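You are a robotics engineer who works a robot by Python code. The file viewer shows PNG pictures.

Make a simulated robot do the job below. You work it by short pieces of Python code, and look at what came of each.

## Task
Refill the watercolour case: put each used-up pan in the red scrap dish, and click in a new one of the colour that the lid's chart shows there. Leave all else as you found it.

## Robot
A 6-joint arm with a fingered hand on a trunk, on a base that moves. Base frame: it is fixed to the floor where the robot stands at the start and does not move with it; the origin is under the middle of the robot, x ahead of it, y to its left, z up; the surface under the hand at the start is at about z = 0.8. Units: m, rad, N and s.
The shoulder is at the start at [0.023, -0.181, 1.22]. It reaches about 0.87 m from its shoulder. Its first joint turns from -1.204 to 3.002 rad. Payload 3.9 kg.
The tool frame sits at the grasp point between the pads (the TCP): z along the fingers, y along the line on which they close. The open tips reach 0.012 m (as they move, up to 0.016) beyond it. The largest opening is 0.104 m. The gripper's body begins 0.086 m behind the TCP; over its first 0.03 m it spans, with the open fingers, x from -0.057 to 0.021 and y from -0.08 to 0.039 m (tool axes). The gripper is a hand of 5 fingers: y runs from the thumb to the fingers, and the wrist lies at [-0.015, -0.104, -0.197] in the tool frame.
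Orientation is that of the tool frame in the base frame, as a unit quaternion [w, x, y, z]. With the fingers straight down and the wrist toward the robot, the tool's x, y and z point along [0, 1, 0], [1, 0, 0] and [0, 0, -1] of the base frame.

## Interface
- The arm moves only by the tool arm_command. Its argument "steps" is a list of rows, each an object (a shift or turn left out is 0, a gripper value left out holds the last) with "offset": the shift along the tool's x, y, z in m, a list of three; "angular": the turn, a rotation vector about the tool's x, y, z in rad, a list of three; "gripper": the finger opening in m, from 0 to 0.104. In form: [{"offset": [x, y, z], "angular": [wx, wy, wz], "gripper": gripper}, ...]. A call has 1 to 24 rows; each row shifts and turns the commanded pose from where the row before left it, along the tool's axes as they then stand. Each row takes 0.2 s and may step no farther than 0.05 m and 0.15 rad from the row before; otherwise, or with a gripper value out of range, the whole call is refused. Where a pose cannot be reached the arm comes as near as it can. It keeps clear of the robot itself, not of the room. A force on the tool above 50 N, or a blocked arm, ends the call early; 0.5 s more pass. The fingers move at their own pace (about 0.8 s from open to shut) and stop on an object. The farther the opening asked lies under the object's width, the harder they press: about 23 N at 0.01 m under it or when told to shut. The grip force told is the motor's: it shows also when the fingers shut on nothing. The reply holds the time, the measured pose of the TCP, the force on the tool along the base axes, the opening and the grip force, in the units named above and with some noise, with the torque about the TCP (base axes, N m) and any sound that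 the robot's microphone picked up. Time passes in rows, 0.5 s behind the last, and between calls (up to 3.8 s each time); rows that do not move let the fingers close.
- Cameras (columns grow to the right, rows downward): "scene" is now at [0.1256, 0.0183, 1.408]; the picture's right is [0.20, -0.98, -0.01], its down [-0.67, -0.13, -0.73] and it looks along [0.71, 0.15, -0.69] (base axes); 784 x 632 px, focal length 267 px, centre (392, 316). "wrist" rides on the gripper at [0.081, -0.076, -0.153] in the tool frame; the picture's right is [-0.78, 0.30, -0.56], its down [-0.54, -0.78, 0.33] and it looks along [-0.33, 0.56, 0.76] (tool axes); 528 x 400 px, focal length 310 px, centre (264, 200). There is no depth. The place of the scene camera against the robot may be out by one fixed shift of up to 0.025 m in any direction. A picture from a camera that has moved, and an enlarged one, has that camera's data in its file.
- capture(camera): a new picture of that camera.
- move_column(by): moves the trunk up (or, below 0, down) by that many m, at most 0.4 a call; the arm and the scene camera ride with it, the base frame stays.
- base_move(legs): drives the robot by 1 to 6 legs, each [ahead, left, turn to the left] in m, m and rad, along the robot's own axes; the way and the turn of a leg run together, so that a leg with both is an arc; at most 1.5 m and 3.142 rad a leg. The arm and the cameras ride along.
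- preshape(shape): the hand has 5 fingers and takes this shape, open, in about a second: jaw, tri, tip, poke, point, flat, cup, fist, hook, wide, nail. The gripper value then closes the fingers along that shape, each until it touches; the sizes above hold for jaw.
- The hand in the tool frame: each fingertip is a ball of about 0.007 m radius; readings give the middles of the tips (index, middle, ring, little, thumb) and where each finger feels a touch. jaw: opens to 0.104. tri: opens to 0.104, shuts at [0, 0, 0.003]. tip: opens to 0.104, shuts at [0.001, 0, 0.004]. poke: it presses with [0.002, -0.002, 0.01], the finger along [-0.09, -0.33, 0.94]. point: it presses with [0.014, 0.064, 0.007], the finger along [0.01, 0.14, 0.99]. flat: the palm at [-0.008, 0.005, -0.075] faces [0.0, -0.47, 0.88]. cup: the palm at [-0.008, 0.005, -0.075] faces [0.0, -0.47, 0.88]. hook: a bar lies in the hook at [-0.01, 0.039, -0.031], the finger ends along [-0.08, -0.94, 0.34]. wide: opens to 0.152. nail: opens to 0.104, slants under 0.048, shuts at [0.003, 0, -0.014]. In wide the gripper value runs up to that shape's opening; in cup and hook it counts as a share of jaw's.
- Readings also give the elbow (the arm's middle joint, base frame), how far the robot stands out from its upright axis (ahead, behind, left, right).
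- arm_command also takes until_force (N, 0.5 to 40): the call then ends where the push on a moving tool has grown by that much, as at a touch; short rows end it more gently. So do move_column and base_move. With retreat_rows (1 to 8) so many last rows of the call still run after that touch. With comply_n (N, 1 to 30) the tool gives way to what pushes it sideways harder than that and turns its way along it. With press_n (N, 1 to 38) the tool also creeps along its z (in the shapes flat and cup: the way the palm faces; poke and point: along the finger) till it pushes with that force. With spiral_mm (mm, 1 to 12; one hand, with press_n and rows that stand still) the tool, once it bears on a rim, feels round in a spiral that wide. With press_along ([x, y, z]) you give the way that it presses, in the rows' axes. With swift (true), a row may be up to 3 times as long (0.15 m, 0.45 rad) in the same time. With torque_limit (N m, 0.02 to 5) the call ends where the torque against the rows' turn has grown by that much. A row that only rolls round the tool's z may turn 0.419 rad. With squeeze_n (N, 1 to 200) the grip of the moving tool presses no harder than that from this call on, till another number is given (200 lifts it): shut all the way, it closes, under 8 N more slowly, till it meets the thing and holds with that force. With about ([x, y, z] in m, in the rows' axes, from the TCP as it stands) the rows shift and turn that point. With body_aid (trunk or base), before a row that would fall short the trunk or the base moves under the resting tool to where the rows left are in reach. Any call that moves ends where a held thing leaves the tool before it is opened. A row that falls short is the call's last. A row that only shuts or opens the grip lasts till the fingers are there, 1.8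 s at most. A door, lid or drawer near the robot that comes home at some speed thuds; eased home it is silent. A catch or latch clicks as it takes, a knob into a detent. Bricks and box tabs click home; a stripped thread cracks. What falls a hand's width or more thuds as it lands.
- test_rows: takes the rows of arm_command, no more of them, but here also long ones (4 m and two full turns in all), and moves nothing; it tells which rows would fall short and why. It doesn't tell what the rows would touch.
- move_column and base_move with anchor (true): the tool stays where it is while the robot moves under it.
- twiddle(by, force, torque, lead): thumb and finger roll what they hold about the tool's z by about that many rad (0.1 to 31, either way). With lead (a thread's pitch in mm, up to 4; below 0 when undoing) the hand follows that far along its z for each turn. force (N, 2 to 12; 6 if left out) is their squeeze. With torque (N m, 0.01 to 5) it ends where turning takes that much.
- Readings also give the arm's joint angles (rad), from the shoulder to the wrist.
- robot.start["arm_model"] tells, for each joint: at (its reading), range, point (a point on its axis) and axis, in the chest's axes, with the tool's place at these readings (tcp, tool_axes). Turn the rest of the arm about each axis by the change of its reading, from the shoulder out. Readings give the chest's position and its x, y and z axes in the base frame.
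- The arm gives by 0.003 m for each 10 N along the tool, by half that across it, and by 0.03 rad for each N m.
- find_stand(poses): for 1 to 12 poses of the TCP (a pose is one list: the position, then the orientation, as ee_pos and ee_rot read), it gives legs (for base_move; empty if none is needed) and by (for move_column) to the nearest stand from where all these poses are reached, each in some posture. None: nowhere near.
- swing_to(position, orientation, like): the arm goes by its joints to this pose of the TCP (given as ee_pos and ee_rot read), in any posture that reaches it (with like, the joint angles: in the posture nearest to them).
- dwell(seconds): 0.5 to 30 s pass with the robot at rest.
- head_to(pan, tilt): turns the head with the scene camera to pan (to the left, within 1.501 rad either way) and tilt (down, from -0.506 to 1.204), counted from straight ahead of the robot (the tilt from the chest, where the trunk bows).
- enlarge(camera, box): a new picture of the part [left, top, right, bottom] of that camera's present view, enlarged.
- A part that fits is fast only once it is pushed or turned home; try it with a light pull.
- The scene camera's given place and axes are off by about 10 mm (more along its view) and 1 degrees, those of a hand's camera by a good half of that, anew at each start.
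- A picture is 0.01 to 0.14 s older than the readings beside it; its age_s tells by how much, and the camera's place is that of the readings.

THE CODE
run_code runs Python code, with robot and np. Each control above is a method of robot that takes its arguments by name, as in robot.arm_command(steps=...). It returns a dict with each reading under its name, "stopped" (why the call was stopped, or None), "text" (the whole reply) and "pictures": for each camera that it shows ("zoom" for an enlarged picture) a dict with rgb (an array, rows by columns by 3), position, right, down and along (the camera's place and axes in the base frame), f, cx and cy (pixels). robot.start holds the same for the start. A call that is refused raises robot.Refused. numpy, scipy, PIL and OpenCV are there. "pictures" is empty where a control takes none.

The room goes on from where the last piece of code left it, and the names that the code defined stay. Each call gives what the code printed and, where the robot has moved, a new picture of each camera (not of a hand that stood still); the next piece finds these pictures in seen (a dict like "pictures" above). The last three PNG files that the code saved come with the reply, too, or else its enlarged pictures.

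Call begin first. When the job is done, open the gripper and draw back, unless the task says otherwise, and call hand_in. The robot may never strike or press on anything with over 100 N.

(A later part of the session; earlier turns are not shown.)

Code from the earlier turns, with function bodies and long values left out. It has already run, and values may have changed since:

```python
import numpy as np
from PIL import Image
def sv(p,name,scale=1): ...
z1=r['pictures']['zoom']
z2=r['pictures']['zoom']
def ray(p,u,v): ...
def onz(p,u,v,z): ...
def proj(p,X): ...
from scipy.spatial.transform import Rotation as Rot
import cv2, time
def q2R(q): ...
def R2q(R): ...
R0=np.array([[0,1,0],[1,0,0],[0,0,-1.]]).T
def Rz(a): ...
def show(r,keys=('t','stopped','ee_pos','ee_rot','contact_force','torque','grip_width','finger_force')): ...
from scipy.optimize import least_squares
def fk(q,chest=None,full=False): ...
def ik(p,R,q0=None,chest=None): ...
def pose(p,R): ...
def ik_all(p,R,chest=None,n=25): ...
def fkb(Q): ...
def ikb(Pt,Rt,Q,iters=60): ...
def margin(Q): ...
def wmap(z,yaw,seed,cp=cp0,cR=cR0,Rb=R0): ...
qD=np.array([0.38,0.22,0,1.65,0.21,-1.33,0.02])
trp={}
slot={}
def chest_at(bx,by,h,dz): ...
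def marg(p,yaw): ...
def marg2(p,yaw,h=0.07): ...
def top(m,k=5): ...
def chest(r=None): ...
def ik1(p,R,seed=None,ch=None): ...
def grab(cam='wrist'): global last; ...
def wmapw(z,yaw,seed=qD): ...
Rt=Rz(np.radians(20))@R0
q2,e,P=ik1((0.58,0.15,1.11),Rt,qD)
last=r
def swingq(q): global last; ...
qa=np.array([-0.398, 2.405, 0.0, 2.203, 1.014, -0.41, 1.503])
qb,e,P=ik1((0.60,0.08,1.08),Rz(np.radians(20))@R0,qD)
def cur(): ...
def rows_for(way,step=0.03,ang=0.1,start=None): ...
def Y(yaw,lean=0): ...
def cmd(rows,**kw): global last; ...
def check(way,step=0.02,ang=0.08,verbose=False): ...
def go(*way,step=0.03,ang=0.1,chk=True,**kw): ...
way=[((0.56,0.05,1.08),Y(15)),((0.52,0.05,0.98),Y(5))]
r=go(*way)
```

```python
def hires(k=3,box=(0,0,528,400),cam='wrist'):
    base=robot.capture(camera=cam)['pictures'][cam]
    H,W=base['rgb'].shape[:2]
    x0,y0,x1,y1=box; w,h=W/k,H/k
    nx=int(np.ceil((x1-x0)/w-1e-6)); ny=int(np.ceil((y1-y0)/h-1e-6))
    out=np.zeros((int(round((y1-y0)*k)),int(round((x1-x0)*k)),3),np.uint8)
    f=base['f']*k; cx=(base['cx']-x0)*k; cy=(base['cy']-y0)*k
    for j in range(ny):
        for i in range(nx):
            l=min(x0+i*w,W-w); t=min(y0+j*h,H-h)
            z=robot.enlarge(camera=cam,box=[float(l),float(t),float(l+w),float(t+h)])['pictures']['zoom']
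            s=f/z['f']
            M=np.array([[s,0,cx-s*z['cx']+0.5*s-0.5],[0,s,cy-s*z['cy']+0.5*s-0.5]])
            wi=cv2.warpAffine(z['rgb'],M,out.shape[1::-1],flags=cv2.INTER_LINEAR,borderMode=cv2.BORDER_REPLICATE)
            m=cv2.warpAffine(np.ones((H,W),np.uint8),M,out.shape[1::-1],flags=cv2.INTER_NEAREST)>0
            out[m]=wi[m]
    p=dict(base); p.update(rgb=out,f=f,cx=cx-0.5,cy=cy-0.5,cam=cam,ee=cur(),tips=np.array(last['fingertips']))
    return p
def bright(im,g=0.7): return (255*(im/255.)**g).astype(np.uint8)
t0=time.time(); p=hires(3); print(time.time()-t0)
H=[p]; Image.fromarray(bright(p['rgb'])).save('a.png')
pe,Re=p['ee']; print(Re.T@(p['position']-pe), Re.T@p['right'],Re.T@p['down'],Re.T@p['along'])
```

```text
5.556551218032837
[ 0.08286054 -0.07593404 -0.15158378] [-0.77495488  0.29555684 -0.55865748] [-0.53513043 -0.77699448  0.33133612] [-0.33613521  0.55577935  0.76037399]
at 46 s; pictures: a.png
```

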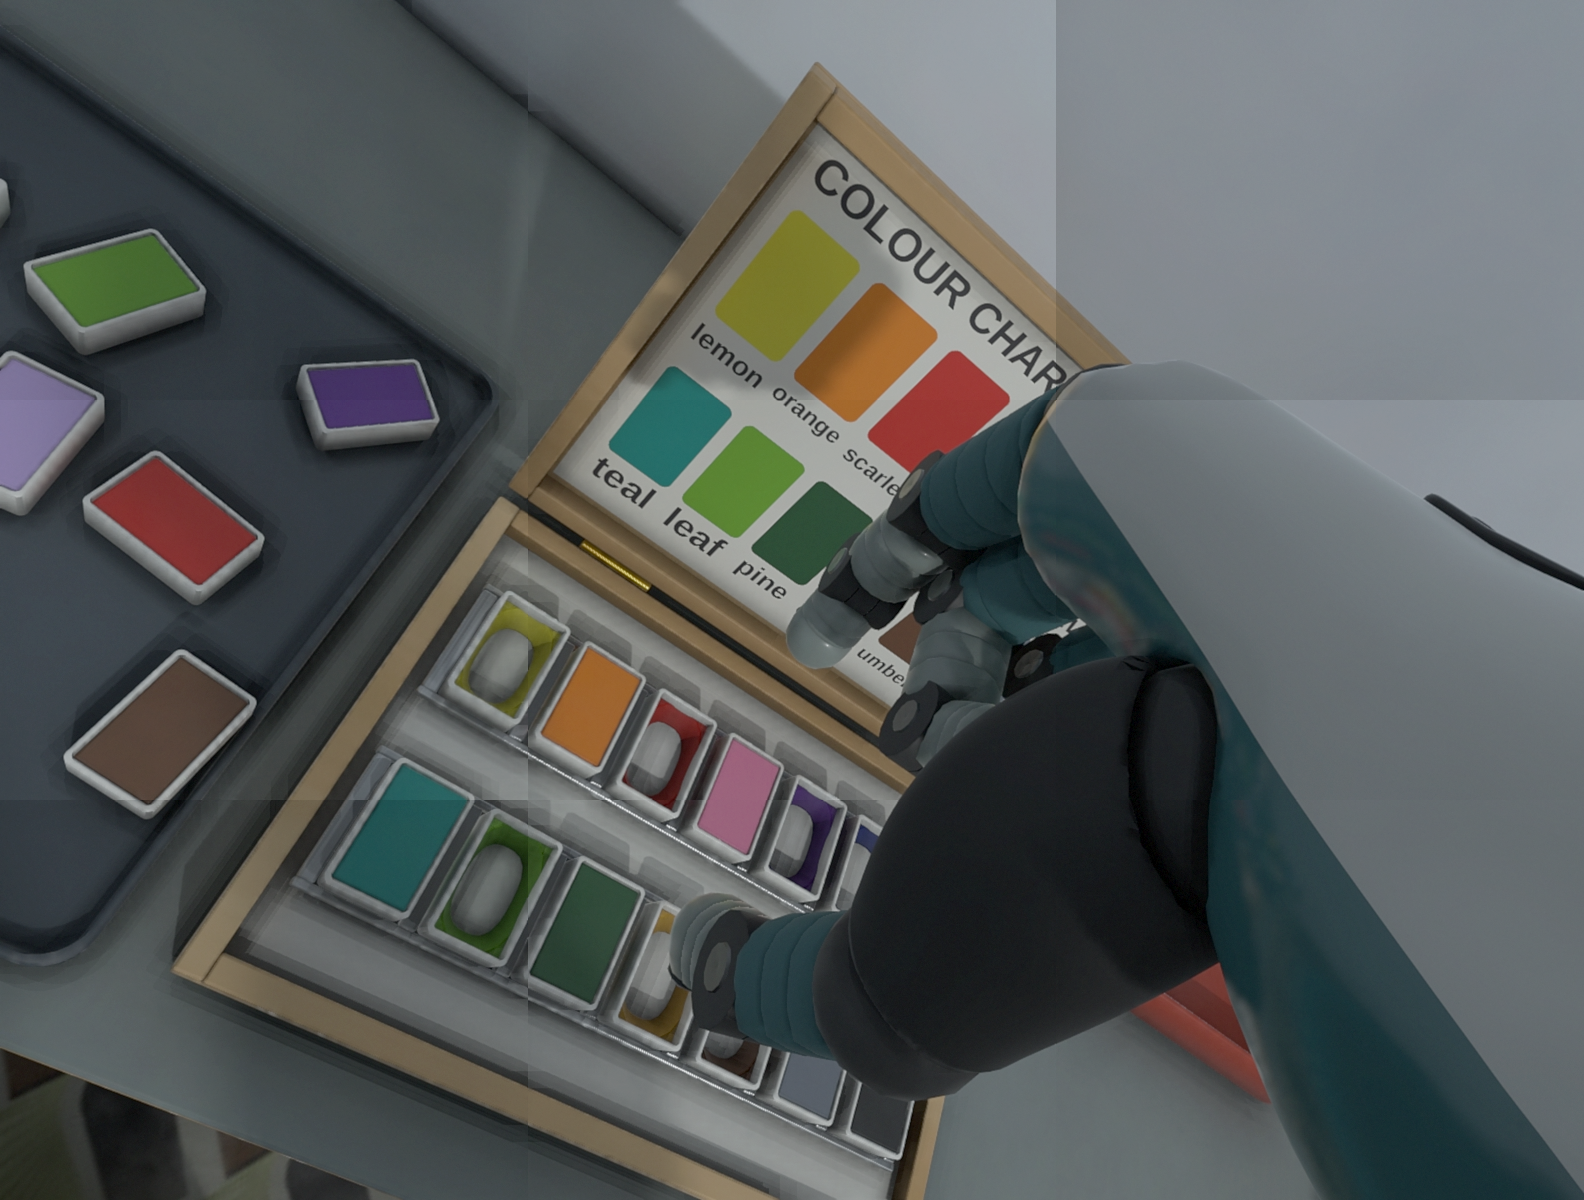

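```python
cal=[((0.52,-0.03,0.95),5),((0.52,-0.03,0.90),-25),((0.53,0.04,0.89),5),((0.52,0.05,0.93),45),((0.50,0.12,0.95),75),((0.52,0.2,0.97),40),((0.53,0.18,0.90),10),((0.54,0.1,0.95),-25)]
for p,yw in cal:
    way=[(p,Y(yw))]
    t=robot.test_rows(steps=rows_for(way))['text']
    if not t.startswith('every row') or not check(way): print(p,yw,t); continue
    r=go(*way); show(r,('ee_pos','contact_force','joint angles')); H.append(hires(3,(0,0,352,400)))
ims=[cv2.resize(bright(h['rgb'][:,:1056]),(440,500),interpolation=cv2.INTER_AREA) for h in H[1:]]
while len(ims)<8: ims.append(ims[0]*0)
Image.fromarray(np.vstack([np.hstack(ims[:4]),np.hstack(ims[4:8])])).save('a.png')
```

```text
off by [2.3 0.6 0.7] mm [ 0.  -0.2 -0.4]
{'ee_pos': [0.5223, -0.0294, 0.9507], 'contact_force': [0.6, 0.4, 0.2], 'joint angles': [-0.339, 0.705, 0.0, 2.222, 0.113, -1.398, 1.021]}
  off by [-1.4 -1.4 -1.4] mm [-0.5  0.2  0.3]
{'ee_pos': [0.5186, -0.0314, 0.8986], 'contact_force': [-0.1, 0.1, -0.1], 'joint angles': [-0.155, 0.3, 0.0, 1.981, -0.307, -1.578, 1.168]}
{'ee_pos': [0.5302, 0.0403, 0.8904], 'contact_force': [0.1, -0.4, 0.0], 'joint angles': [-0.099, 0.236, 0.0, 1.948, -0.173, -1.33, 0.698]}
{'ee_pos': [0.5216, 0.0498, 0.9299], 'contact_force': [0.1, 0.3, 0.7], 'joint angles': [-0.178, 0.613, 0.0, 2.114, 0.489, -1.208, 0.223]}
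{'ee_pos': [0.5, 0.1195, 0.9515], 'contact_force': [0.6, 0.3, -0.3], 'joint angles': [0.051, 0.471, 0.0, 2.063, 0.757, -1.438, -0.326]}
{'ee_pos': [0.5204, 0.1992, 0.9696], 'contact_force': [-0.5, -0.7, 0.0], 'joint angles': [0.26, -0.052, 0.0, 1.904, -0.049, -1.518, -0.023]}
  off by [-1.1  2.4  0.2] mm [ 0.3 -0.4 -0. ]
{'ee_pos': [0.5289, 0.1824, 0.9002], 'contact_force': [0.0, 0.2, -0.2], 'joint angles': [0.18, -0.136, 0.0, 1.691, -0.45, -1.29, 0.503]}
  off by [-0.9 -1.3  1.6] mm [-0.1 -0.1 -0. ]
{'ee_pos': [0.5391, 0.0987, 0.9516], 'contact_force': [0.4, 0.2, -0.2], 'joint angles': [0.227, -0.051, 0.0, 1.77, -0.632, -1.662, 0.965]}
at 61 s; pictures: scene, wrist, a.png
```

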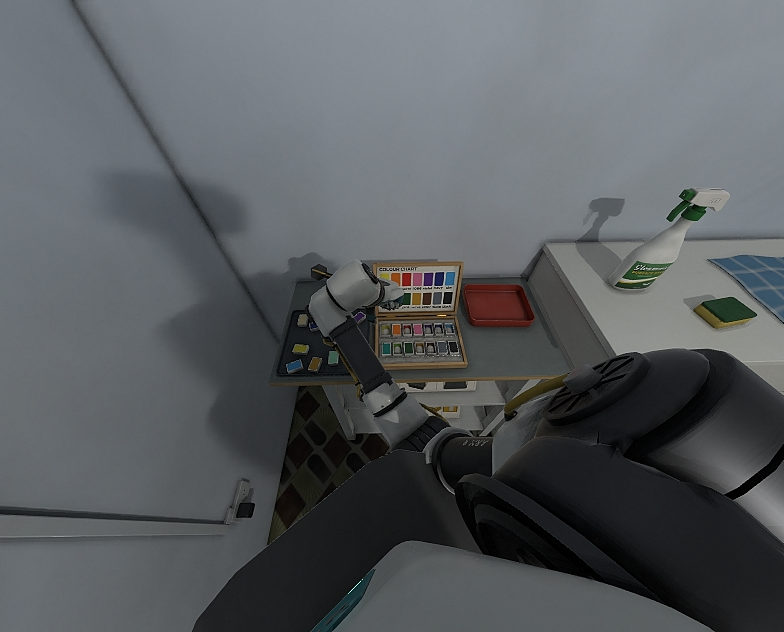

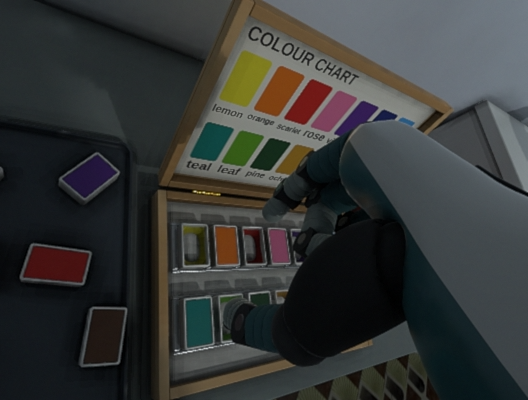

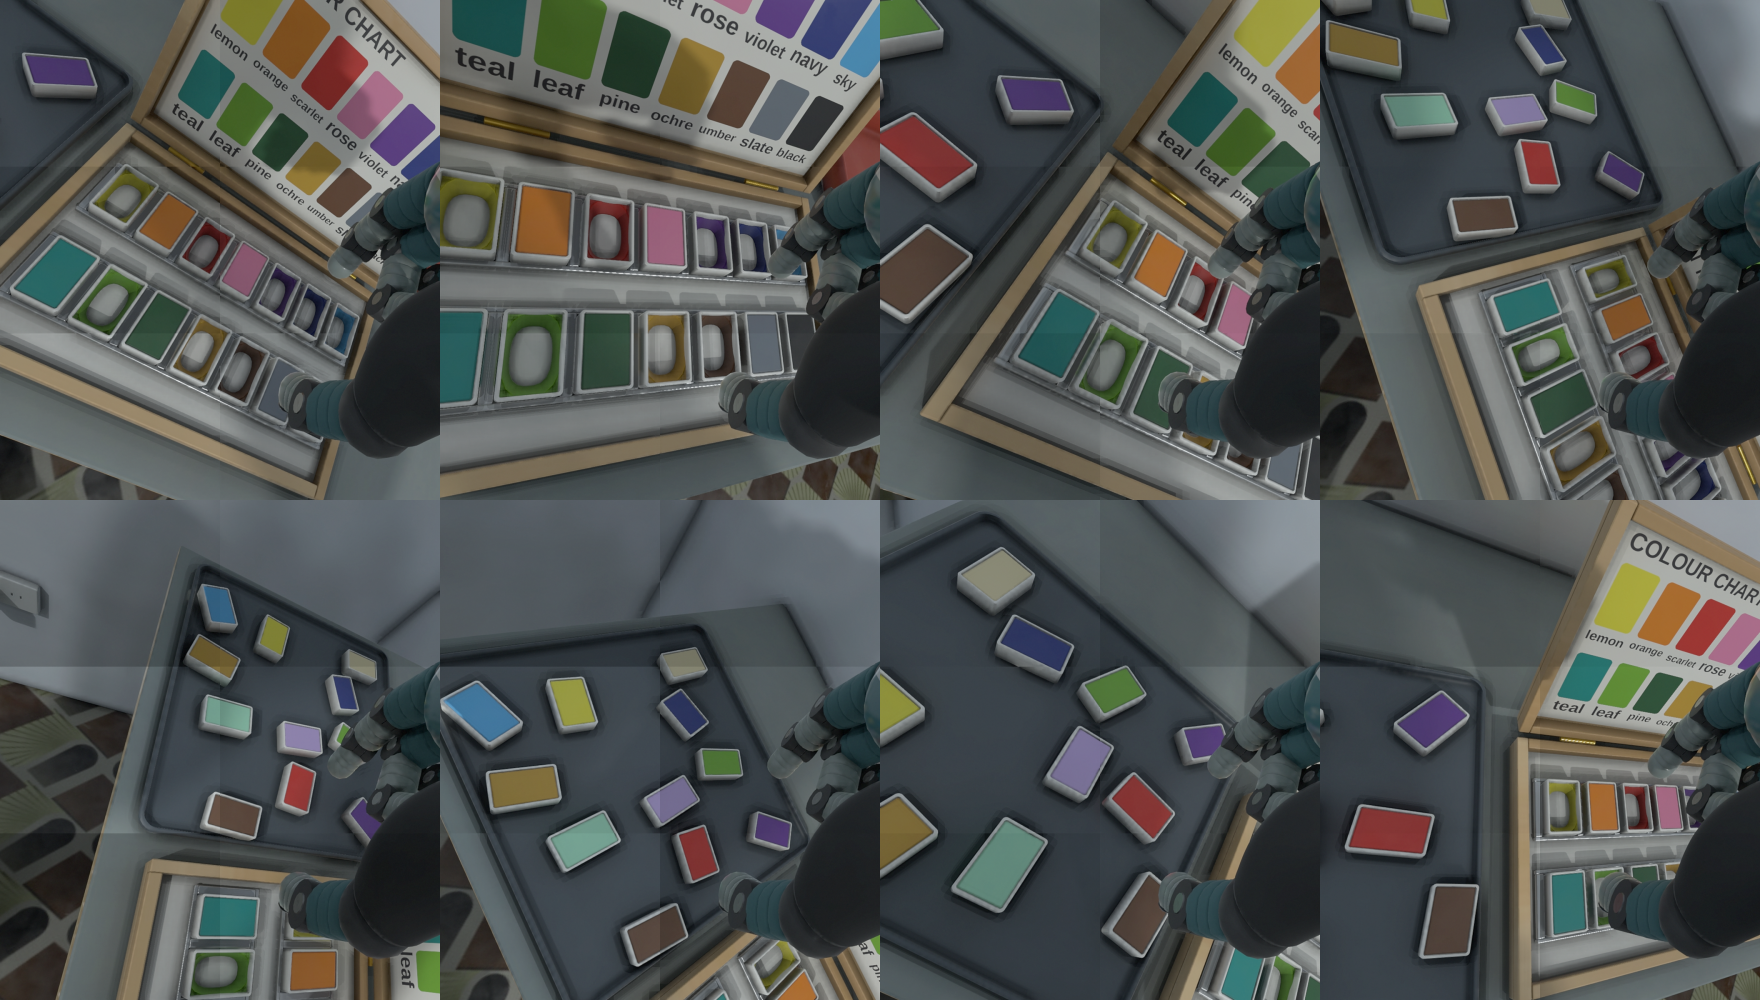

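```python
def chroma(im):
    a=cv2.GaussianBlur(im.astype(np.float32),(0,0),1.0)+2; return a/a.sum(2,keepdims=True)
def samp(h,u,v): return np.median(chroma(h['rgb'])[v-4:v+5,u-4:u+5].reshape(-1,3),0)
k=2.4
proto=dict(violet=samp(H[0],368,397),scarlet=samp(H[0],172,520),leaf=samp(H[0],115,278),umber=samp(H[0],160,730),orange=samp(H[0],592,705),rose=samp(H[0],738,795),teal=samp(H[0],400,838),pine=samp(H[0],585,930),
 navy=samp(H[6],int((683-440)*k),int(213*k)),lemon=samp(H[6],int((571-440)*k),int(202*k)),sky=samp(H[6],int((483-440)*k),int(212*k)),ochre=samp(H[6],int((523-440)*k),int(287*k)),mint=samp(H[6],int((583-440)*k),int(340*k)),lilac=samp(H[6],int((670-440)*k),int(300*k)))
print({k:v.round(3).tolist() for k,v in proto.items()})
grey=samp(H[0],400,1000); print(grey)
def blobs(h,col,minA=600):
    if 'chr' not in h: h['chr']=chroma(h['rgb'])
    c=h['chr']; pr=proto[col]; d=pr-grey; L=np.linalg.norm(d); u=d/L
    s=(c-grey)@u; o=np.linalg.norm((c-grey)-s[...,None]*u,axis=2)
    m=((s>0.5*L)&(s<1.6*L)&(o<0.012+0.17*L)).astype(np.uint8)
    m=cv2.morphologyEx(m,cv2.MORPH_OPEN,np.ones((5,5),np.uint8))
    cs,_=cv2.findContours(m,cv2.RETR_EXTERNAL,cv2.CHAIN_APPROX_NONE); out=[]
    for cc in cs:
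        A=cv2.contourArea(cc)
        if A<minA: continue
        x,y,w,hh=cv2.boundingRect(cc)
        if x<2 or y<2 or x+w>m.shape[1]-2 or y+hh>m.shape[0]-2: continue
        if A/cv2.contourArea(cv2.convexHull(cc))<0.96: continue
        out.append(cc[:,0].astype(float))
    return out
def quad(cc):
    hull=cv2.convexHull(cc.astype(np.float32)); per=cv2.arcLength(hull,True)
    for eps in np.linspace(0.01,0.08,15):
        ap=cv2.approxPolyDP(hull,eps*per,True)[:,0]
        if len(ap)<=4: break
    if len(ap)!=4: return None
    for it in range(2):
        ls=[];res=[]
        for i in range(4):
            a,b=ap[i],ap[(i+1)%4]; L=np.linalg.norm(b-a); t=(b-a)/L; n=np.array([-t[1],t[0]])
            s=(cc-a)@t/L; sel=(s>0.17)&(s<0.83)&(np.abs((cc-a)@n)<0.1*L+5)
            if sel.sum()<5: return None
            P=cc[sel]; m=P.mean(0); nn=np.linalg.svd(P-m)[2][1]; ls.append(np.r_[nn,-nn@m]); res.append(np.std((P-m)@nn))
        ap=np.array([(lambda x:x[:2]/x[2])(np.cross(ls[i-1],ls[i])) for i in range(4)])
    if max(res)>1.3 or cv2.contourArea(cc.astype(np.float32))/cv2.contourArea(ap.astype(np.float32))<0.94: return None
    return ap
def qcen(q):
    h=np.c_[q,np.ones(4)]; x=np.cross(np.cross(h[0],h[2]),np.cross(h[1],h[3])); return x[:2]/x[2]
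feat={'T'+n:trp[n][0] for n in trp}; feat['Tmint']=onz(z2,451,420,0.818); feat['Tlilac']=onz(z2,494,286,0.818)
for n in ['orange','rose','teal','pine']: feat['C'+n]=slot[n]
def onx(p,u,v,x): o,d=ray(p,u,v); return o+d*(x-o[0])/d[0]
for n,(u,v,x) in dict(lemon=(224,112,0.685),orange=(280,115,0.688),scarlet=(335,119,0.69),rose=(392,123,0.693),teal=(218,213,0.66),leaf=(271,217,0.663),pine=(325,221,0.666),ochre=(380,225,0.669),umber=(434,229,0.672)).items(): feat['L'+n]=onx(z1,u,v,x)
obs=[]
for i,h in enumerate(H):
    for col in proto:
        for cc in blobs(h,col):
            q=quad(cc)
            if q is None: continue
            c=qcen(q); o,d=ray(h,*c)
            cand=[(np.linalg.norm(np.cross(X-o,d)),n) for n,X in feat.items() if n[1:]==col]
            e,n=min(cand)
            if e<0.03: obs.append((i,n,c,q))
    print(i,[o[1] for o in obs if o[0]==i])
```

```text
{'violet': [0.3019999861717224, 0.2029999941587448, 0.4950000047683716], 'scarlet': [0.6359999775886536, 0.18400000035762787, 0.18000000715255737], 'leaf': [0.3009999990463257, 0.5189999938011169, 0.18000000715255737], 'umber': [0.42800000309944153, 0.31700000166893005, 0.2549999952316284], 'orange': [0.5789999961853027, 0.3070000112056732, 0.11400000005960464], 'rose': [0.4399999976158142, 0.2370000034570694, 0.3230000138282776], 'teal': [0.1379999965429306, 0.4350000023841858, 0.42800000309944153], 'pine': [0.25099998712539673, 0.43299999833106995, 0.3149999976158142], 'navy': [0.20399999618530273, 0.25699999928474426, 0.5389999747276306], 'lemon': [0.4259999990463257, 0.4359999895095825, 0.1379999965429306], 'sky': [0.15600000321865082, 0.34200000762939453, 0.5009999871253967], 'ochre': [0.46399998664855957, 0.3720000088214874, 0.16500000655651093], 'mint': [0.2529999911785126, 0.4000000059604645,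 0.34700000286102295], 'lilac': [0.3050000071525574, 0.27900001406669617, 0.41600000858306885]}
[0.32236946 0.33818936 0.33949837]
0 ['Tviolet', 'Tscarlet', 'Lleaf', 'Tleaf', 'Tumber', 'Lumber', 'Corange', 'Lorange', 'Crose', 'Cteal', 'Lteal', 'Cpine', 'Lpine', 'Llemon']
1 ['Tviolet', 'Lscarlet', 'Lleaf', 'Lumber', 'Corange', 'Crose', 'Lrose', 'Cteal', 'Lteal', 'Cpine', 'Lpine', 'Lochre']
2 ['Lumber', 'Corange', 'Crose', 'Cpine', 'Lpine', 'Lochre']
3 ['Tviolet', 'Lleaf', 'Corange', 'Cteal', 'Lteal']
4 ['Tviolet', 'Tscarlet', 'Tleaf', 'Tumber', 'Corange', 'Cteal', 'Cpine', 'Tnavy', 'Tochre', 'Tmint', 'Tlilac']
5 ['Tscarlet', 'Tumber', 'Corange', 'Cteal', 'Tnavy', 'Tlemon', 'Tsky', 'Tochre', 'Tmint', 'Tlilac']
6 ['Tviolet', 'Tscarlet', 'Tleaf', 'Tumber', 'Tnavy', 'Tlemon', 'Tsky', 'Tochre', 'Tmint', 'Tlilac']
7 ['Tscarlet', 'Tleaf', 'Tnavy', 'Tmint', 'Tlilac']
8 ['Tviolet', 'Tscarlet', 'Lscarlet', 'Lleaf', 'Tumber', 'Corange', 'Lorange', 'Crose', 'Cteal', 'Lteal', 'Lpine', 'Llemon']
at 61 s; pictures: none, as the robot has not moved
```

```python
def Yt(yaw,rx=0,ry=0): return Rz(np.radians(yaw))@R0@Rot.from_rotvec(np.radians([rx,ry,0])).as_matrix()
n0=len(H)
for p,R in [((0.54,0.08,0.92),Yt(0,-22,0)),((0.53,0.08,0.93),Yt(10,0,20)),((0.53,0.03,0.93),Yt(10,-5,-20)),((0.52,0.05,0.94),Yt(5,12,0))]:
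    way=[(p,R)]; print(R[:,2].round(2))
    t=robot.test_rows(steps=rows_for(way))['text']
    if not t.startswith('every row') or not check(way): print(p,t); continue
    r=go(*way); robot.dwell(seconds=0.5); show(r,('ee_pos','contact_force','joint angles')); H.append(hires(3,(0,0,352,400)))
def extract(i):
    h=H[i]
    for col in proto:
        for cc in blobs(h,col):
            q=quad(cc)
            if q is None: continue
            c=qcen(q); o,d=ray(h,*c)
            e,n=min([(np.linalg.norm(np.cross(X-o,d)),n) for n,X in feat.items() if n[1:]==col])
            if e<0.03: obs.append((i,n,c,q))
    print(i,[o[1] for o in obs if o[0]==i])
for i in range(n0,len(H)): extract(i)
def camR(h):
    R=np.c_[h['right'],h['down'],h['along']]; U,_,Vt=np.linalg.svd(R); return U@Vt
def corr(h,x):
    R=camR(h); g=dict(h); Rn=R@Rot.from_rotvec(x[:3]).as_matrix()
    g['position']=np.array(h['position'])+R@x[3:6]; g['right'],g['down'],g['along']=Rn.T
    if len(x)>6: g['f']=h['f']*(1+x[6])
    return g
def BA(obs,nx=6):
    ns=sorted({o[1] for o in obs if sum(p[1]==o[1] for p in obs)>=2}); ob=[o for o in obs if o[1] in ns]
    def f(x):
        G=[corr(h,x[:nx]) for h in H]; X=x[nx:].reshape(-1,3)
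        return np.r_[np.concatenate([proj(G[i],X[ns.index(n)])-c for i,n,c,q in ob]),x[3:6]/0.01,x[:3]/0.02]
    s=least_squares(f,np.r_[np.zeros(nx),np.concatenate([feat[n] for n in ns])],loss='soft_l1',f_scale=1.5,x_scale=0.001)
    res=s.fun[:-6].reshape(-1,2); cov=np.linalg.inv(s.jac.T@s.jac)*np.mean(res**2)
    print('rms',np.sqrt(np.mean(res**2)),'mount',np.degrees(s.x[:3]).round(2),(s.x[3:nx]*1000).round(2),'sd',(np.sqrt(np.diag(cov))[3:nx]*1000).round(2))
    for i in range(len(H)):
        rr=res[[k for k,o in enumerate(ob) if o[0]==i]]; print(i,len(rr),rr.mean(0).round(1),rr.std(0).round(1))
    return s.x[:nx],dict(zip(ns,s.x[nx:].reshape(-1,3)))
mx7,_=BA(obs,7)
mx,F=BA(obs)
for n in F: print(n,F[n].round(4),((F[n]-feat[n])*1000).round(1))
```

```text
[ 0.37  0.   -0.93]
(0.54, 0.08, 0.92) would fall short: row 4, 5, 6 (row 4: the arm would meet the robot's body; short by 0.006 m and 0.105 rad; another posture of the arm reaches the last pose; with body_aid the robot looks for a place from which the rows are in reach)
fingertips at the last pose, as now bent (base frame): [[0.571, 0.081, 0.927], [0.52, 0.073, 0.961], [0.513, 0.057, 0.967], [0.509, 0.045, 0.973], [0.51, 0.081, 0.904]]
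[-0.06  0.34 -0.94]
{'ee_pos': [0.5299, 0.0802, 0.9292], 'contact_force': [-0.4, -0.8, 0.5], 'joint angles': [-0.154, 0.433, 0.0, 2.066, 0.225, -1.178, 0.866]}
[ 0.14 -0.32 -0.94]
  off by [0.2 2.1 0.5] mm [-0.1 -0.1  0.2]
{'ee_pos': [0.5302, 0.0321, 0.9305], 'contact_force': [0.3, -0.3, 0.0], 'joint angles': [-0.026, 0.059, 0.0, 1.937, -0.559, -1.388, 0.365]}
[-0.21 -0.02 -0.98]
  off by [ 1.  -1.8  0.2] mm [-0.4  0.3  0.1]
{'ee_pos': [0.521, 0.0482, 0.9402], 'contact_force': [-0.3, 0.3, -0.7], 'joint angles': [0.07, 0.295, 0.0, 2.012, 0.035, -1.73, 0.648]}
9 ['Tviolet', 'Tscarlet', 'Tleaf', 'Tumber', 'Corange', 'Tnavy', 'Tmint', 'Tlilac']
10 ['Tviolet', 'Lscarlet', 'Lleaf', 'Corange', 'Lorange', 'Crose', 'Cteal', 'Lteal', 'Cpine', 'Lpine', 'Llemon']
11 ['Tviolet', 'Tscarlet', 'Lleaf', 'Tleaf', 'Tumber', 'Corange', 'Cteal', 'Lteal', 'Cpine', 'Llemon']
rms 2.4684574703135556 mount [-0.49  0.19  0.13] [ 2.67  1.22 10.61  3.13] sd [1.04 1.04 2.22 9.23]
0 14 [2.6 1.2] [6.8 0.9]
1 11 [ 1.2 -0.7] [0.6 0.3]
2 6 [-0.7  1.3] [0.7 0.8]
3 5 [ 4.7 -0.5] [0.8 0.4]
4 11 [ 0.9 -0.3] [0.8 0.7]
5 10 [-0.7  2.2] [0.6 1.2]
6 10 [-0.4 -1.3] [0.6 1.2]
7 5 [1.1 0.1] [1.3 1.1]
8 12 [0.2 0.1] [0.5 0.4]
9 8 [-0.5 -3.5] [0.5 0.9]
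10 11 [-1.6 -1.5] [0.7 0.8]
11 10 [-2.1  2.4] [0.7 0.6]
rms 2.4586514248992737 mount [-0.49  0.2   0.13] [ 2.61  1.28 11.33] sd [1.02 1.01 0.72]
0 14 [2.6 1.2] [6.8 0.9]
1 11 [ 1.2 -0.7] [0.6 0.3]
2 6 [-0.7  1.2] [0.6 0.8]
3 5 [ 4.6 -0.5] [0.7 0.3]
4 11 [ 0.9 -0.3] [0.8 0.7]
5 10 [-0.7  2.1] [0.6 1.1]
6 10 [-0.5 -1.3] [0.6 1.2]
7 5 [1.1 0.1] [1.2 1. ]
8 12 [0.2 0.1] [0.5 0.4]
9 8 [-0.5 -3.5] [0.6 0.9]
10 11 [-1.6 -1.5] [0.8 0.8]
11 10 [-2.1  2.4] [0.7 0.6]
Corange [0.5758 0.0556 0.832 ] [-5.7  3.3 12. ]
Cpine [0.5125 0.0193 0.8308] [-6.1  5.4 10.8]
Crose [ 0.5794 -0.008   0.8328] [-7.9  6.8 12.8]
Cteal [0.5079 0.0836 0.8318] [-6.   2.3 11.8]
Lleaf [0.657  0.061  0.8772] [-6.   2.1  1.3]
Llemon [0.6749 0.0944 0.9398] [-10.1   0.6   2.1]
Lochre [ 0.6587 -0.0022  0.8798] [-10.3   6.1   4.4]
Lorange [0.677  0.0623 0.9395] [-11.    2.3   1.4]
Lpine [0.6588 0.0289 0.8777] [-7.2  3.5  2.1]
Lscarlet [0.6787 0.0305 0.9395] [-11.3   3.4   1.2]
Lteal [0.6551 0.0928 0.8771] [-4.9  0.9  0.9]
Lumber [ 0.6625 -0.0343  0.8779] [-9.5  6.9  2.8]
Tleaf [0.6084 0.2527 0.8187] [-0.4 -3.6  0.7]
Tlemon [0.5061 0.3322 0.8221] [ 2.4 -6.2  4.1]
Tlilac [0.5511 0.2373 0.8189] [ 1.  -2.3  0.9]
Tmint [0.4809 0.2328 0.8191] [ 3.  -1.9  1.1]
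Tnavy [0.5943 0.3067 0.8177] [ 1.2 -4.7 -0.3]
Tochre [0.4587 0.2803 0.8198] [ 3.7 -3.8  1.8]
Tscarlet [0.5539 0.19   0.819 ] [ 0.4 -0.9  1. ]
Tsky [0.4507 0.3353 0.8219] [ 4.9 -7.5  3.9]
Tumber [0.5026 0.1529 0.8189] [1.1 0.8 0.9]
Tviolet [0.6292 0.1771 0.82  ] [-1.5 -1.6  2. ]
at 69 s; pictures: scene, wrist, 173_zoom.png, 174_zoom.png, 175_zoom.png
```

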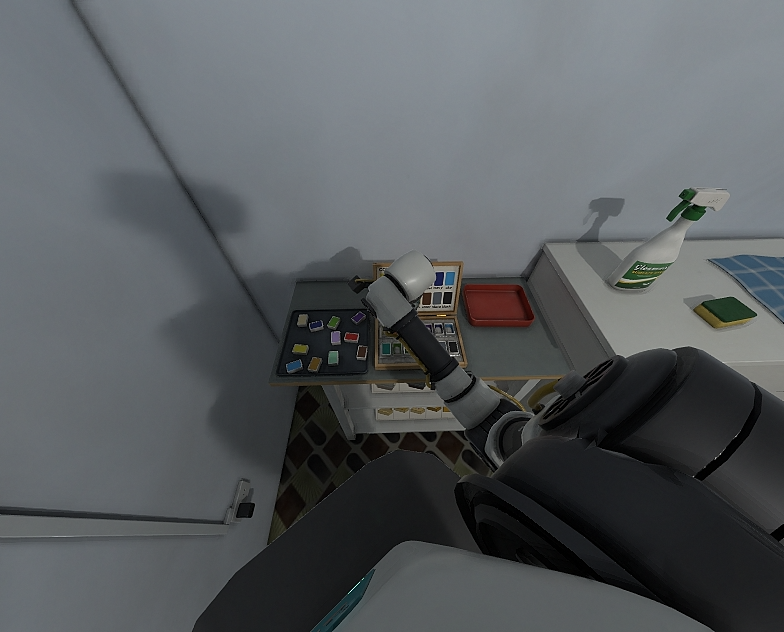

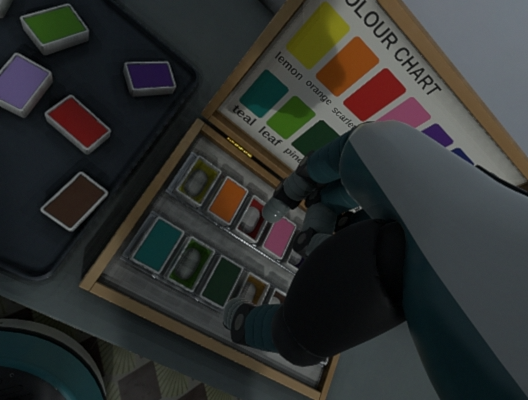

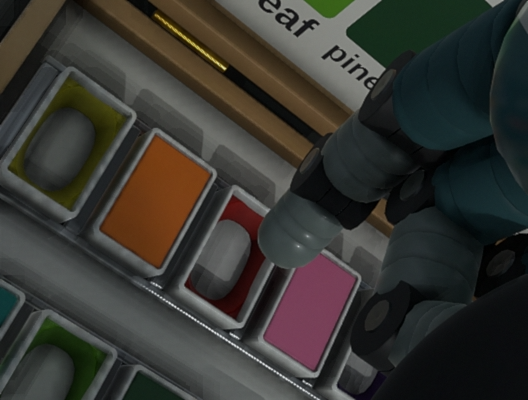

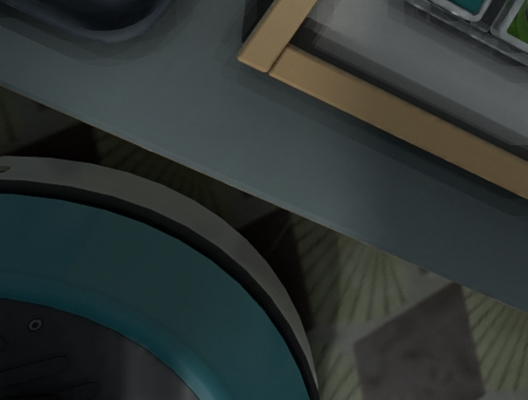

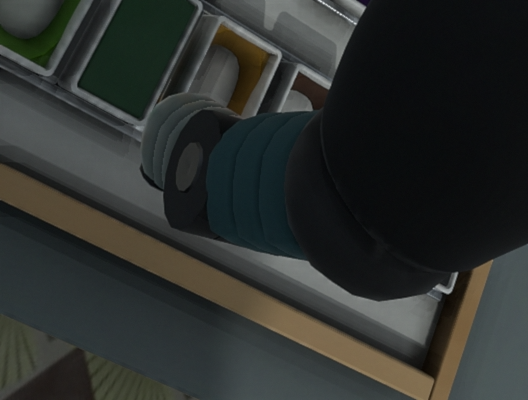

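```python
obs=[o for o in obs if not (o[0]==0 and o[1]=='Lumber')]
mx,F=BA(obs)
for h in H:
    pe,Re=h['ee']; print((Re.T@(h['position']-pe)*1000).round(1), np.degrees(Rot.from_matrix(Re.T@camR(h)).as_rotvec()).round(2))
def circ(im,g,X,rad,col=(255,0,0)):
    c=proj(g,X); rr=g['f']*rad/((np.array(X)-g['position'])@g['along']); cv2.circle(im,tuple(int(round(v*16)) for v in c),int(rr*16),col,1,cv2.LINE_AA,4)
h=H[-1]; im=bright(h['rgb']).copy(); pe,Re=h['ee']
for t in h['tips'][[0,4]]:
    circ(im,corr(h,mx),pe+Re@t,0.007); circ(im,h,pe+Re@t,0.007,(0,0,255))
Image.fromarray(im[520:1100,600:1000]).resize((800,1160),Image.LANCZOS).save('a.png')
```

```text
rms 1.6736283656420547 mount [-0.48  0.16  0.14] [ 2.83  1.34 11.39] sd [0.71 0.69 0.5 ]
0 13 [0.8 1.3] [0.5 0.9]
1 11 [ 1.2 -0.7] [0.6 0.3]
2 6 [-0.5  1.2] [0.5 0.8]
3 5 [ 4.4 -0.6] [0.7 0.3]
4 11 [ 0.9 -0.3] [0.8 0.7]
5 10 [-0.7  2.1] [0.6 1.1]
6 10 [-0.4 -1.3] [0.5 1.2]
7 5 [1.  0.1] [1.1 1.1]
8 12 [0.2 0.1] [0.5 0.5]
9 8 [-0.5 -3.5] [0.5 0.9]
10 11 [-1.7 -1.5] [0.9 0.8]
11 10 [-2.1  2.4] [0.7 0.6]
[  82.9  -75.9 -151.6] [-38.79  38.45 143.58]
[  81.6  -78.8 -153.1] [-38.59  38.37 143.39]
[  80.5  -77.4 -153.6] [-38.57  38.47 143.69]
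[  82.1  -77.5 -153.2] [-38.46  38.34 143.61]
[  82.5  -77.9 -153.3] [-38.62  38.63 143.65]
[  83.   -74.4 -153.1] [-38.63  38.5  143.42]
[  83.4  -76.6 -153.3] [-38.68  38.62 143.62]
[  81.1  -78.2 -154.2] [-38.66  38.41 143.67]
[  81.6  -75.3 -152.4] [-38.67  38.31 143.64]
[  81.9  -76.4 -151.4] [-38.63  38.39 143.61]
[  78.9  -76.7 -152.3] [-38.66  38.38 143.57]
[  82.6  -77.6 -151.9] [-38.7   38.62 143.44]
at 69 s; pictures: a.png
```

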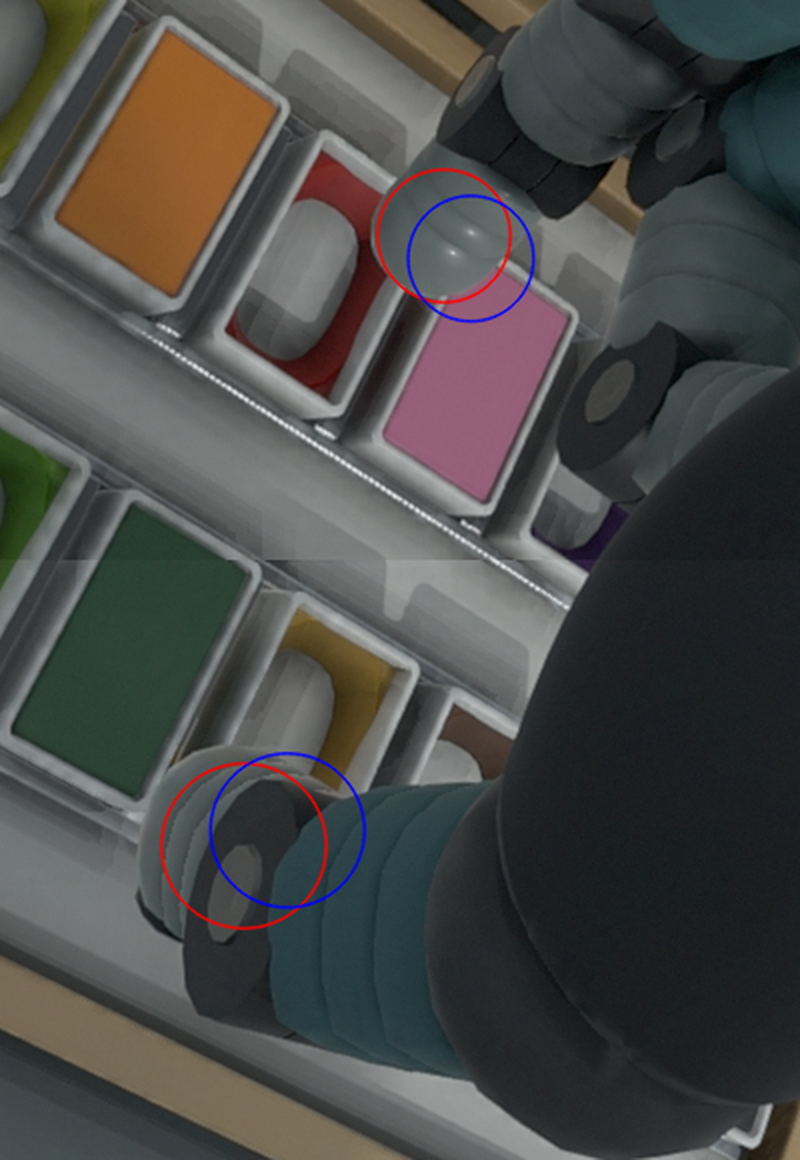

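```python
def rel(r,p):
    pe,Re=np.array(r['ee_pos']),q2R(r['ee_rot']); return (Re.T@(p['position']-pe)*1000).round(1), np.degrees(Rot.from_matrix(Re.T@camR(p)).as_rotvec()).round(2)
r=go(((0.52,0.02,0.92),Y(5)))
print(r['t'],r['ee_pos'],r['ee_rot'],list(r['pictures']))
for i in range(6):
    c=robot.capture(camera='wrist'); p=c['pictures']['wrist']
    if i==0: print(c.keys(),c['text'])
    r=robot.dwell(seconds=0.5); last=r
    print(r['t'],r['ee_pos'],r['ee_rot'],p['position'],p['along'],*rel(r,p))
```

```text
70.0 [0.5188, 0.0215, 0.92] [-0.003, 0.675, 0.737, 0.001] []
dict_keys(['stopped', 'text', 'taken', 'pictures']) taken
70.5 [0.5187, 0.0214, 0.9201] [-0.002, 0.675, 0.737, 0.001] [0.4358 0.0961 1.0732] [ 0.5806 -0.2817 -0.7639] [  82.3  -76.2 -152.7] [-38.64  38.35 143.59]
71.0 [0.5187, 0.0214, 0.9201] [-0.003, 0.675, 0.737, 0.001] [0.4358 0.0961 1.0733] [ 0.5805 -0.2819 -0.7639] [  82.6  -76.4 -152.5] [-38.78  38.4  143.52]
71.5 [0.5187, 0.0214, 0.9201] [-0.003, 0.675, 0.737, 0.001] [0.4358 0.0961 1.0733] [ 0.5805 -0.2818 -0.764 ] [  82.6  -76.4 -152.5] [-38.77  38.4  143.52]
72.0 [0.5187, 0.0214, 0.9201] [-0.003, 0.675, 0.737, 0.001] [0.4358 0.0961 1.0733] [ 0.5804 -0.2818 -0.7641] [  82.6  -76.4 -152.5] [-38.77  38.39 143.52]
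72.5 [0.5187, 0.0214, 0.9201] [-0.003, 0.675, 0.737, 0.001] [0.4358 0.0961 1.0733] [ 0.5804 -0.2818 -0.7641] [  82.6  -76.4 -152.5] [-38.77  38.39 143.52]
73.0 [0.5187, 0.0214, 0.9201] [-0.003, 0.675, 0.737, 0.001] [0.4358 0.0961 1.0733] [ 0.5804 -0.2818 -0.7641] [  82.6  -76.4 -152.5] [-38.77  38.39 143.52]
at 73 s; pictures: scene, wrist
```

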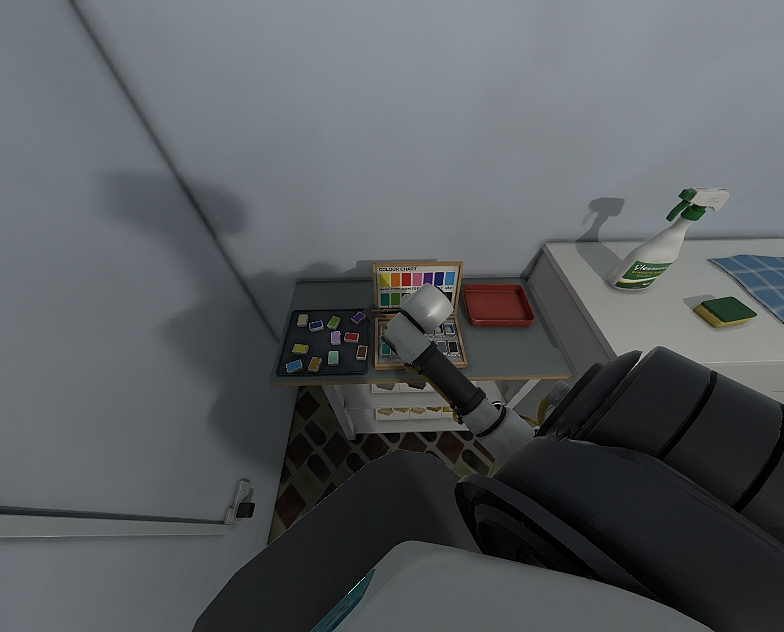

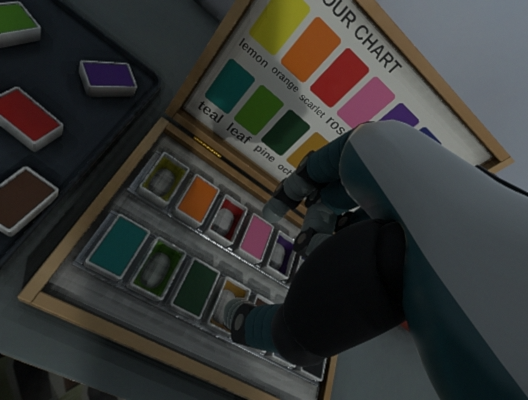

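```python
H_orig=H
Tm=np.mean([h['ee'][1].T@(h['position']-h['ee'][0]) for h in H],0)
Rm=Rot.from_matrix([h['ee'][1].T@camR(h) for h in H]).mean().as_matrix()
def from_ee(h,w=1.0,wr=1.0):
    g=dict(h); pe,Re=h['ee']; g['position']=(1-w)*h['position']+w*(pe+Re@Tm)
    R=camR(h); R=R@Rot.from_rotvec(wr*Rot.from_matrix(R.T@Re@Rm).as_rotvec()).as_matrix()
    g['right'],g['down'],g['along']=R.T; return g
import io,contextlib
for w,wr in [(1,1),(1,0),(0.5,0.5),(0.5,0),(0,1)]:
    H=[from_ee(h,w,wr) for h in H_orig]
    s=io.StringIO()
    with contextlib.redirect_stdout(s): BA(obs)
    print(w,wr,s.getvalue().splitlines()[0])
H=H_orig
for h in H:
    pe,Re=h['ee']; print(((h['position']-pe-Re@Tm)*1000).round(1), np.degrees(Rot.from_matrix(camR(h)@(Re@Rm).T).as_rotvec()).round(2))
```

```text
1 1 rms 1.8737646047501926 mount [ 0.39  0.02 -0.1 ] [ 0.46  6.32 16.76] sd [0.76 0.86 0.53]
1 0 rms 2.0302327025485933 mount [ 0.37 -0.29 -0.04] [ 1.5   6.33 17.15] sd [0.88 0.95 0.54]
0.5 0.5 rms 1.1821094651755213 mount [-0.03  0.05  0.02] [ 1.81  3.87 13.99] sd [0.45 0.46 0.26]
0.5 0 rms 1.3847883594977706 mount [-0.04 -0.05  0.04] [ 2.14  3.88 14.11] sd [0.56 0.56 0.33]
0 1 rms 1.6035951997833806 mount [-0.41  0.3   0.12] [ 2.74  1.64 10.87] sd [0.7  0.65 0.43]
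[ 0.8  1.1 -1.2] [-0.09 -0.04 -0.06]
[-1.9 -0.4  0.3] [-0.07  0.07  0.18]
[-1.  -1.   0.8] [ 0.08 -0.04 -0.08]
[-0.6  0.2  0.4] [0.09 0.13 0.04]
[-1.1 -0.3  0.5] [ 0.14 -0.03 -0.07]
[-0.5  2.7  0.3] [ 0.01 -0.05  0.14]
[-0.8  1.4  0.5] [ 0.1  -0.08 -0.06]
[-1.2 -0.9  1.4] [ 0.    0.03 -0.09]
[ 1.3 -0.9 -0.4] [ 0.02  0.1  -0.06]
[ 0.4  0.6 -1.2] [-0.01  0.06 -0.  ]
[ 0.7 -2.8  0.5] [-0.04  0.04 -0.02]
[-0.9  0.7 -0.7] [-0.02 -0.13  0.11]
at 73 s; pictures: none, as the robot has not moved
```

```python
def BA2(obs,H):
    ns=sorted({o[1] for o in obs if sum(p[1]==o[1] for p in obs)>=2}); ob=[o for o in obs if o[1] in ns]
    H5=[from_ee(h,0.5,0.5) for h in H]; nH=len(H)
    def f(x):
        D=x[6:6+6*nH].reshape(-1,6); G=[corr(corr(h,x[:6]),d) for h,d in zip(H5,D)]; X=x[6+6*nH:].reshape(-1,3)
        return np.r_[np.concatenate([proj(G[i],X[ns.index(n)])-c for i,n,c,q in ob])/0.4,(D[:,:3]/0.0015).ravel(),(D[:,3:]/0.0005).ravel(),x[3:6]/0.01,x[:3]/0.02]
    s=least_squares(f,np.r_[mx,np.zeros(6*nH),np.concatenate([F[n] for n in ns])],loss='soft_l1',f_scale=2,x_scale=0.001)
    cov=np.linalg.inv(s.jac.T@s.jac)
    print('rms px',0.4*np.sqrt(np.mean(s.fun[:2*len(ob)]**2)),np.degrees(s.x[:3]).round(2),(s.x[3:6]*1000).round(2),(np.sqrt(np.diag(cov))[:6]*1000).round(2))
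    D=s.x[6:6+6*nH].reshape(-1,6); print((D*1000).round(1))
    return s.x[:6],dict(zip(ns,s.x[6+6*nH:].reshape(-1,3))),[corr(corr(h,s.x[:6]),d) for h,d in zip(H5,D)]
mx,F,G=BA2(obs,H)
for n in F: print(n,F[n].round(4))
def topview(g,c,z,size=(0.2,0.3),res=0.0002,yaw=0,gam=0.7):
    nx,ny=int(size[0]/res),int(size[1]/res)
    a=(nx/2-np.arange(nx))*res; b=(ny/2-np.arange(ny))*res
    A,B=np.meshgrid(a,b,indexing='ij'); R=Rz(np.radians(yaw))
    X=np.array([c[0],c[1],z])+A[...,None]*R[:,0]+B[...,None]*R[:,1]-g['position']
    w=X@g['along']; u=g['cx']+g['f']*(X@g['right'])/w; v=g['cy']+g['f']*(X@g['down'])/w
    return cv2.remap(bright(g['rgb'],gam),u.astype(np.float32),v.astype(np.float32),cv2.INTER_CUBIC)
Image.fromarray(topview(G[1],(0.55,-0.015),0.833,yaw=3.5)).save('a.png')
Image.fromarray(topview(G[6],(0.54,0.25),0.820,size=(0.26,0.28),res=0.00025)).save('b.png')
```

```text
rms px 0.22354295398450164 [ 0.03 -0.06 -0.01] [ 2.3   3.97 14.11] [1.83 1.52 2.18 0.72 0.61 0.92]
[[-0.6  0.1 -0.5  0.2  0.   0.1]
 [-0.9  0.4 -0.1  0.   0.1 -0.3]
 [ 0.3 -0.5  0.4 -0.2 -0.  -0.1]
 [ 0.9  0.3 -0.2  0.5 -0.1 -0. ]
 [ 0.   1.   1.8  0.2  0.1 -0.2]
 [-0.6  0.8  0.5 -0.1  0.1  0.1]
 [ 0.4 -0.5  1.5 -0.4 -0.4  0.1]
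 [-0.7  0.1 -0.8  0.1  0.5  0.5]
 [ 0.4 -0.6 -0.5  0.  -0.  -0.1]
 [ 0.3  0.  -0.4  0.1 -0.3  0.2]
 [ 0.5 -0.1 -0.4 -0.1 -0.1  0. ]
 [-0.1 -1.  -0.9 -0.4  0.1 -0.2]]
Corange [0.5765 0.056  0.8293]
Cpine [0.513  0.0196 0.8291]
Crose [ 0.5809 -0.0078  0.8291]
Cteal [0.5086 0.0833 0.8289]
Lleaf [0.6578 0.0616 0.8745]
Llemon [0.6756 0.0948 0.9366]
Lochre [ 0.6624 -0.0023  0.8743]
Lorange [0.6779 0.0629 0.9365]
Lpine [0.6602 0.0296 0.8743]
Lscarlet [0.6801 0.031  0.9365]
Lteal [0.6557 0.0934 0.8744]
Lumber [ 0.6642 -0.034   0.8747]
Tleaf [0.6071 0.253  0.8175]
Tlemon [0.5062 0.3332 0.8176]
Tlilac [0.5508 0.2374 0.8173]
Tmint [0.4811 0.2326 0.8174]
Tnavy [0.5928 0.3063 0.817 ]
Tochre [0.4585 0.2801 0.8176]
Tscarlet [0.5537 0.1902 0.8169]
Tsky [0.4505 0.3357 0.8181]
Tumber [0.5027 0.1527 0.8168]
Tviolet [0.6295 0.1781 0.8173]
at 73 s; pictures: a.png, b.png
```

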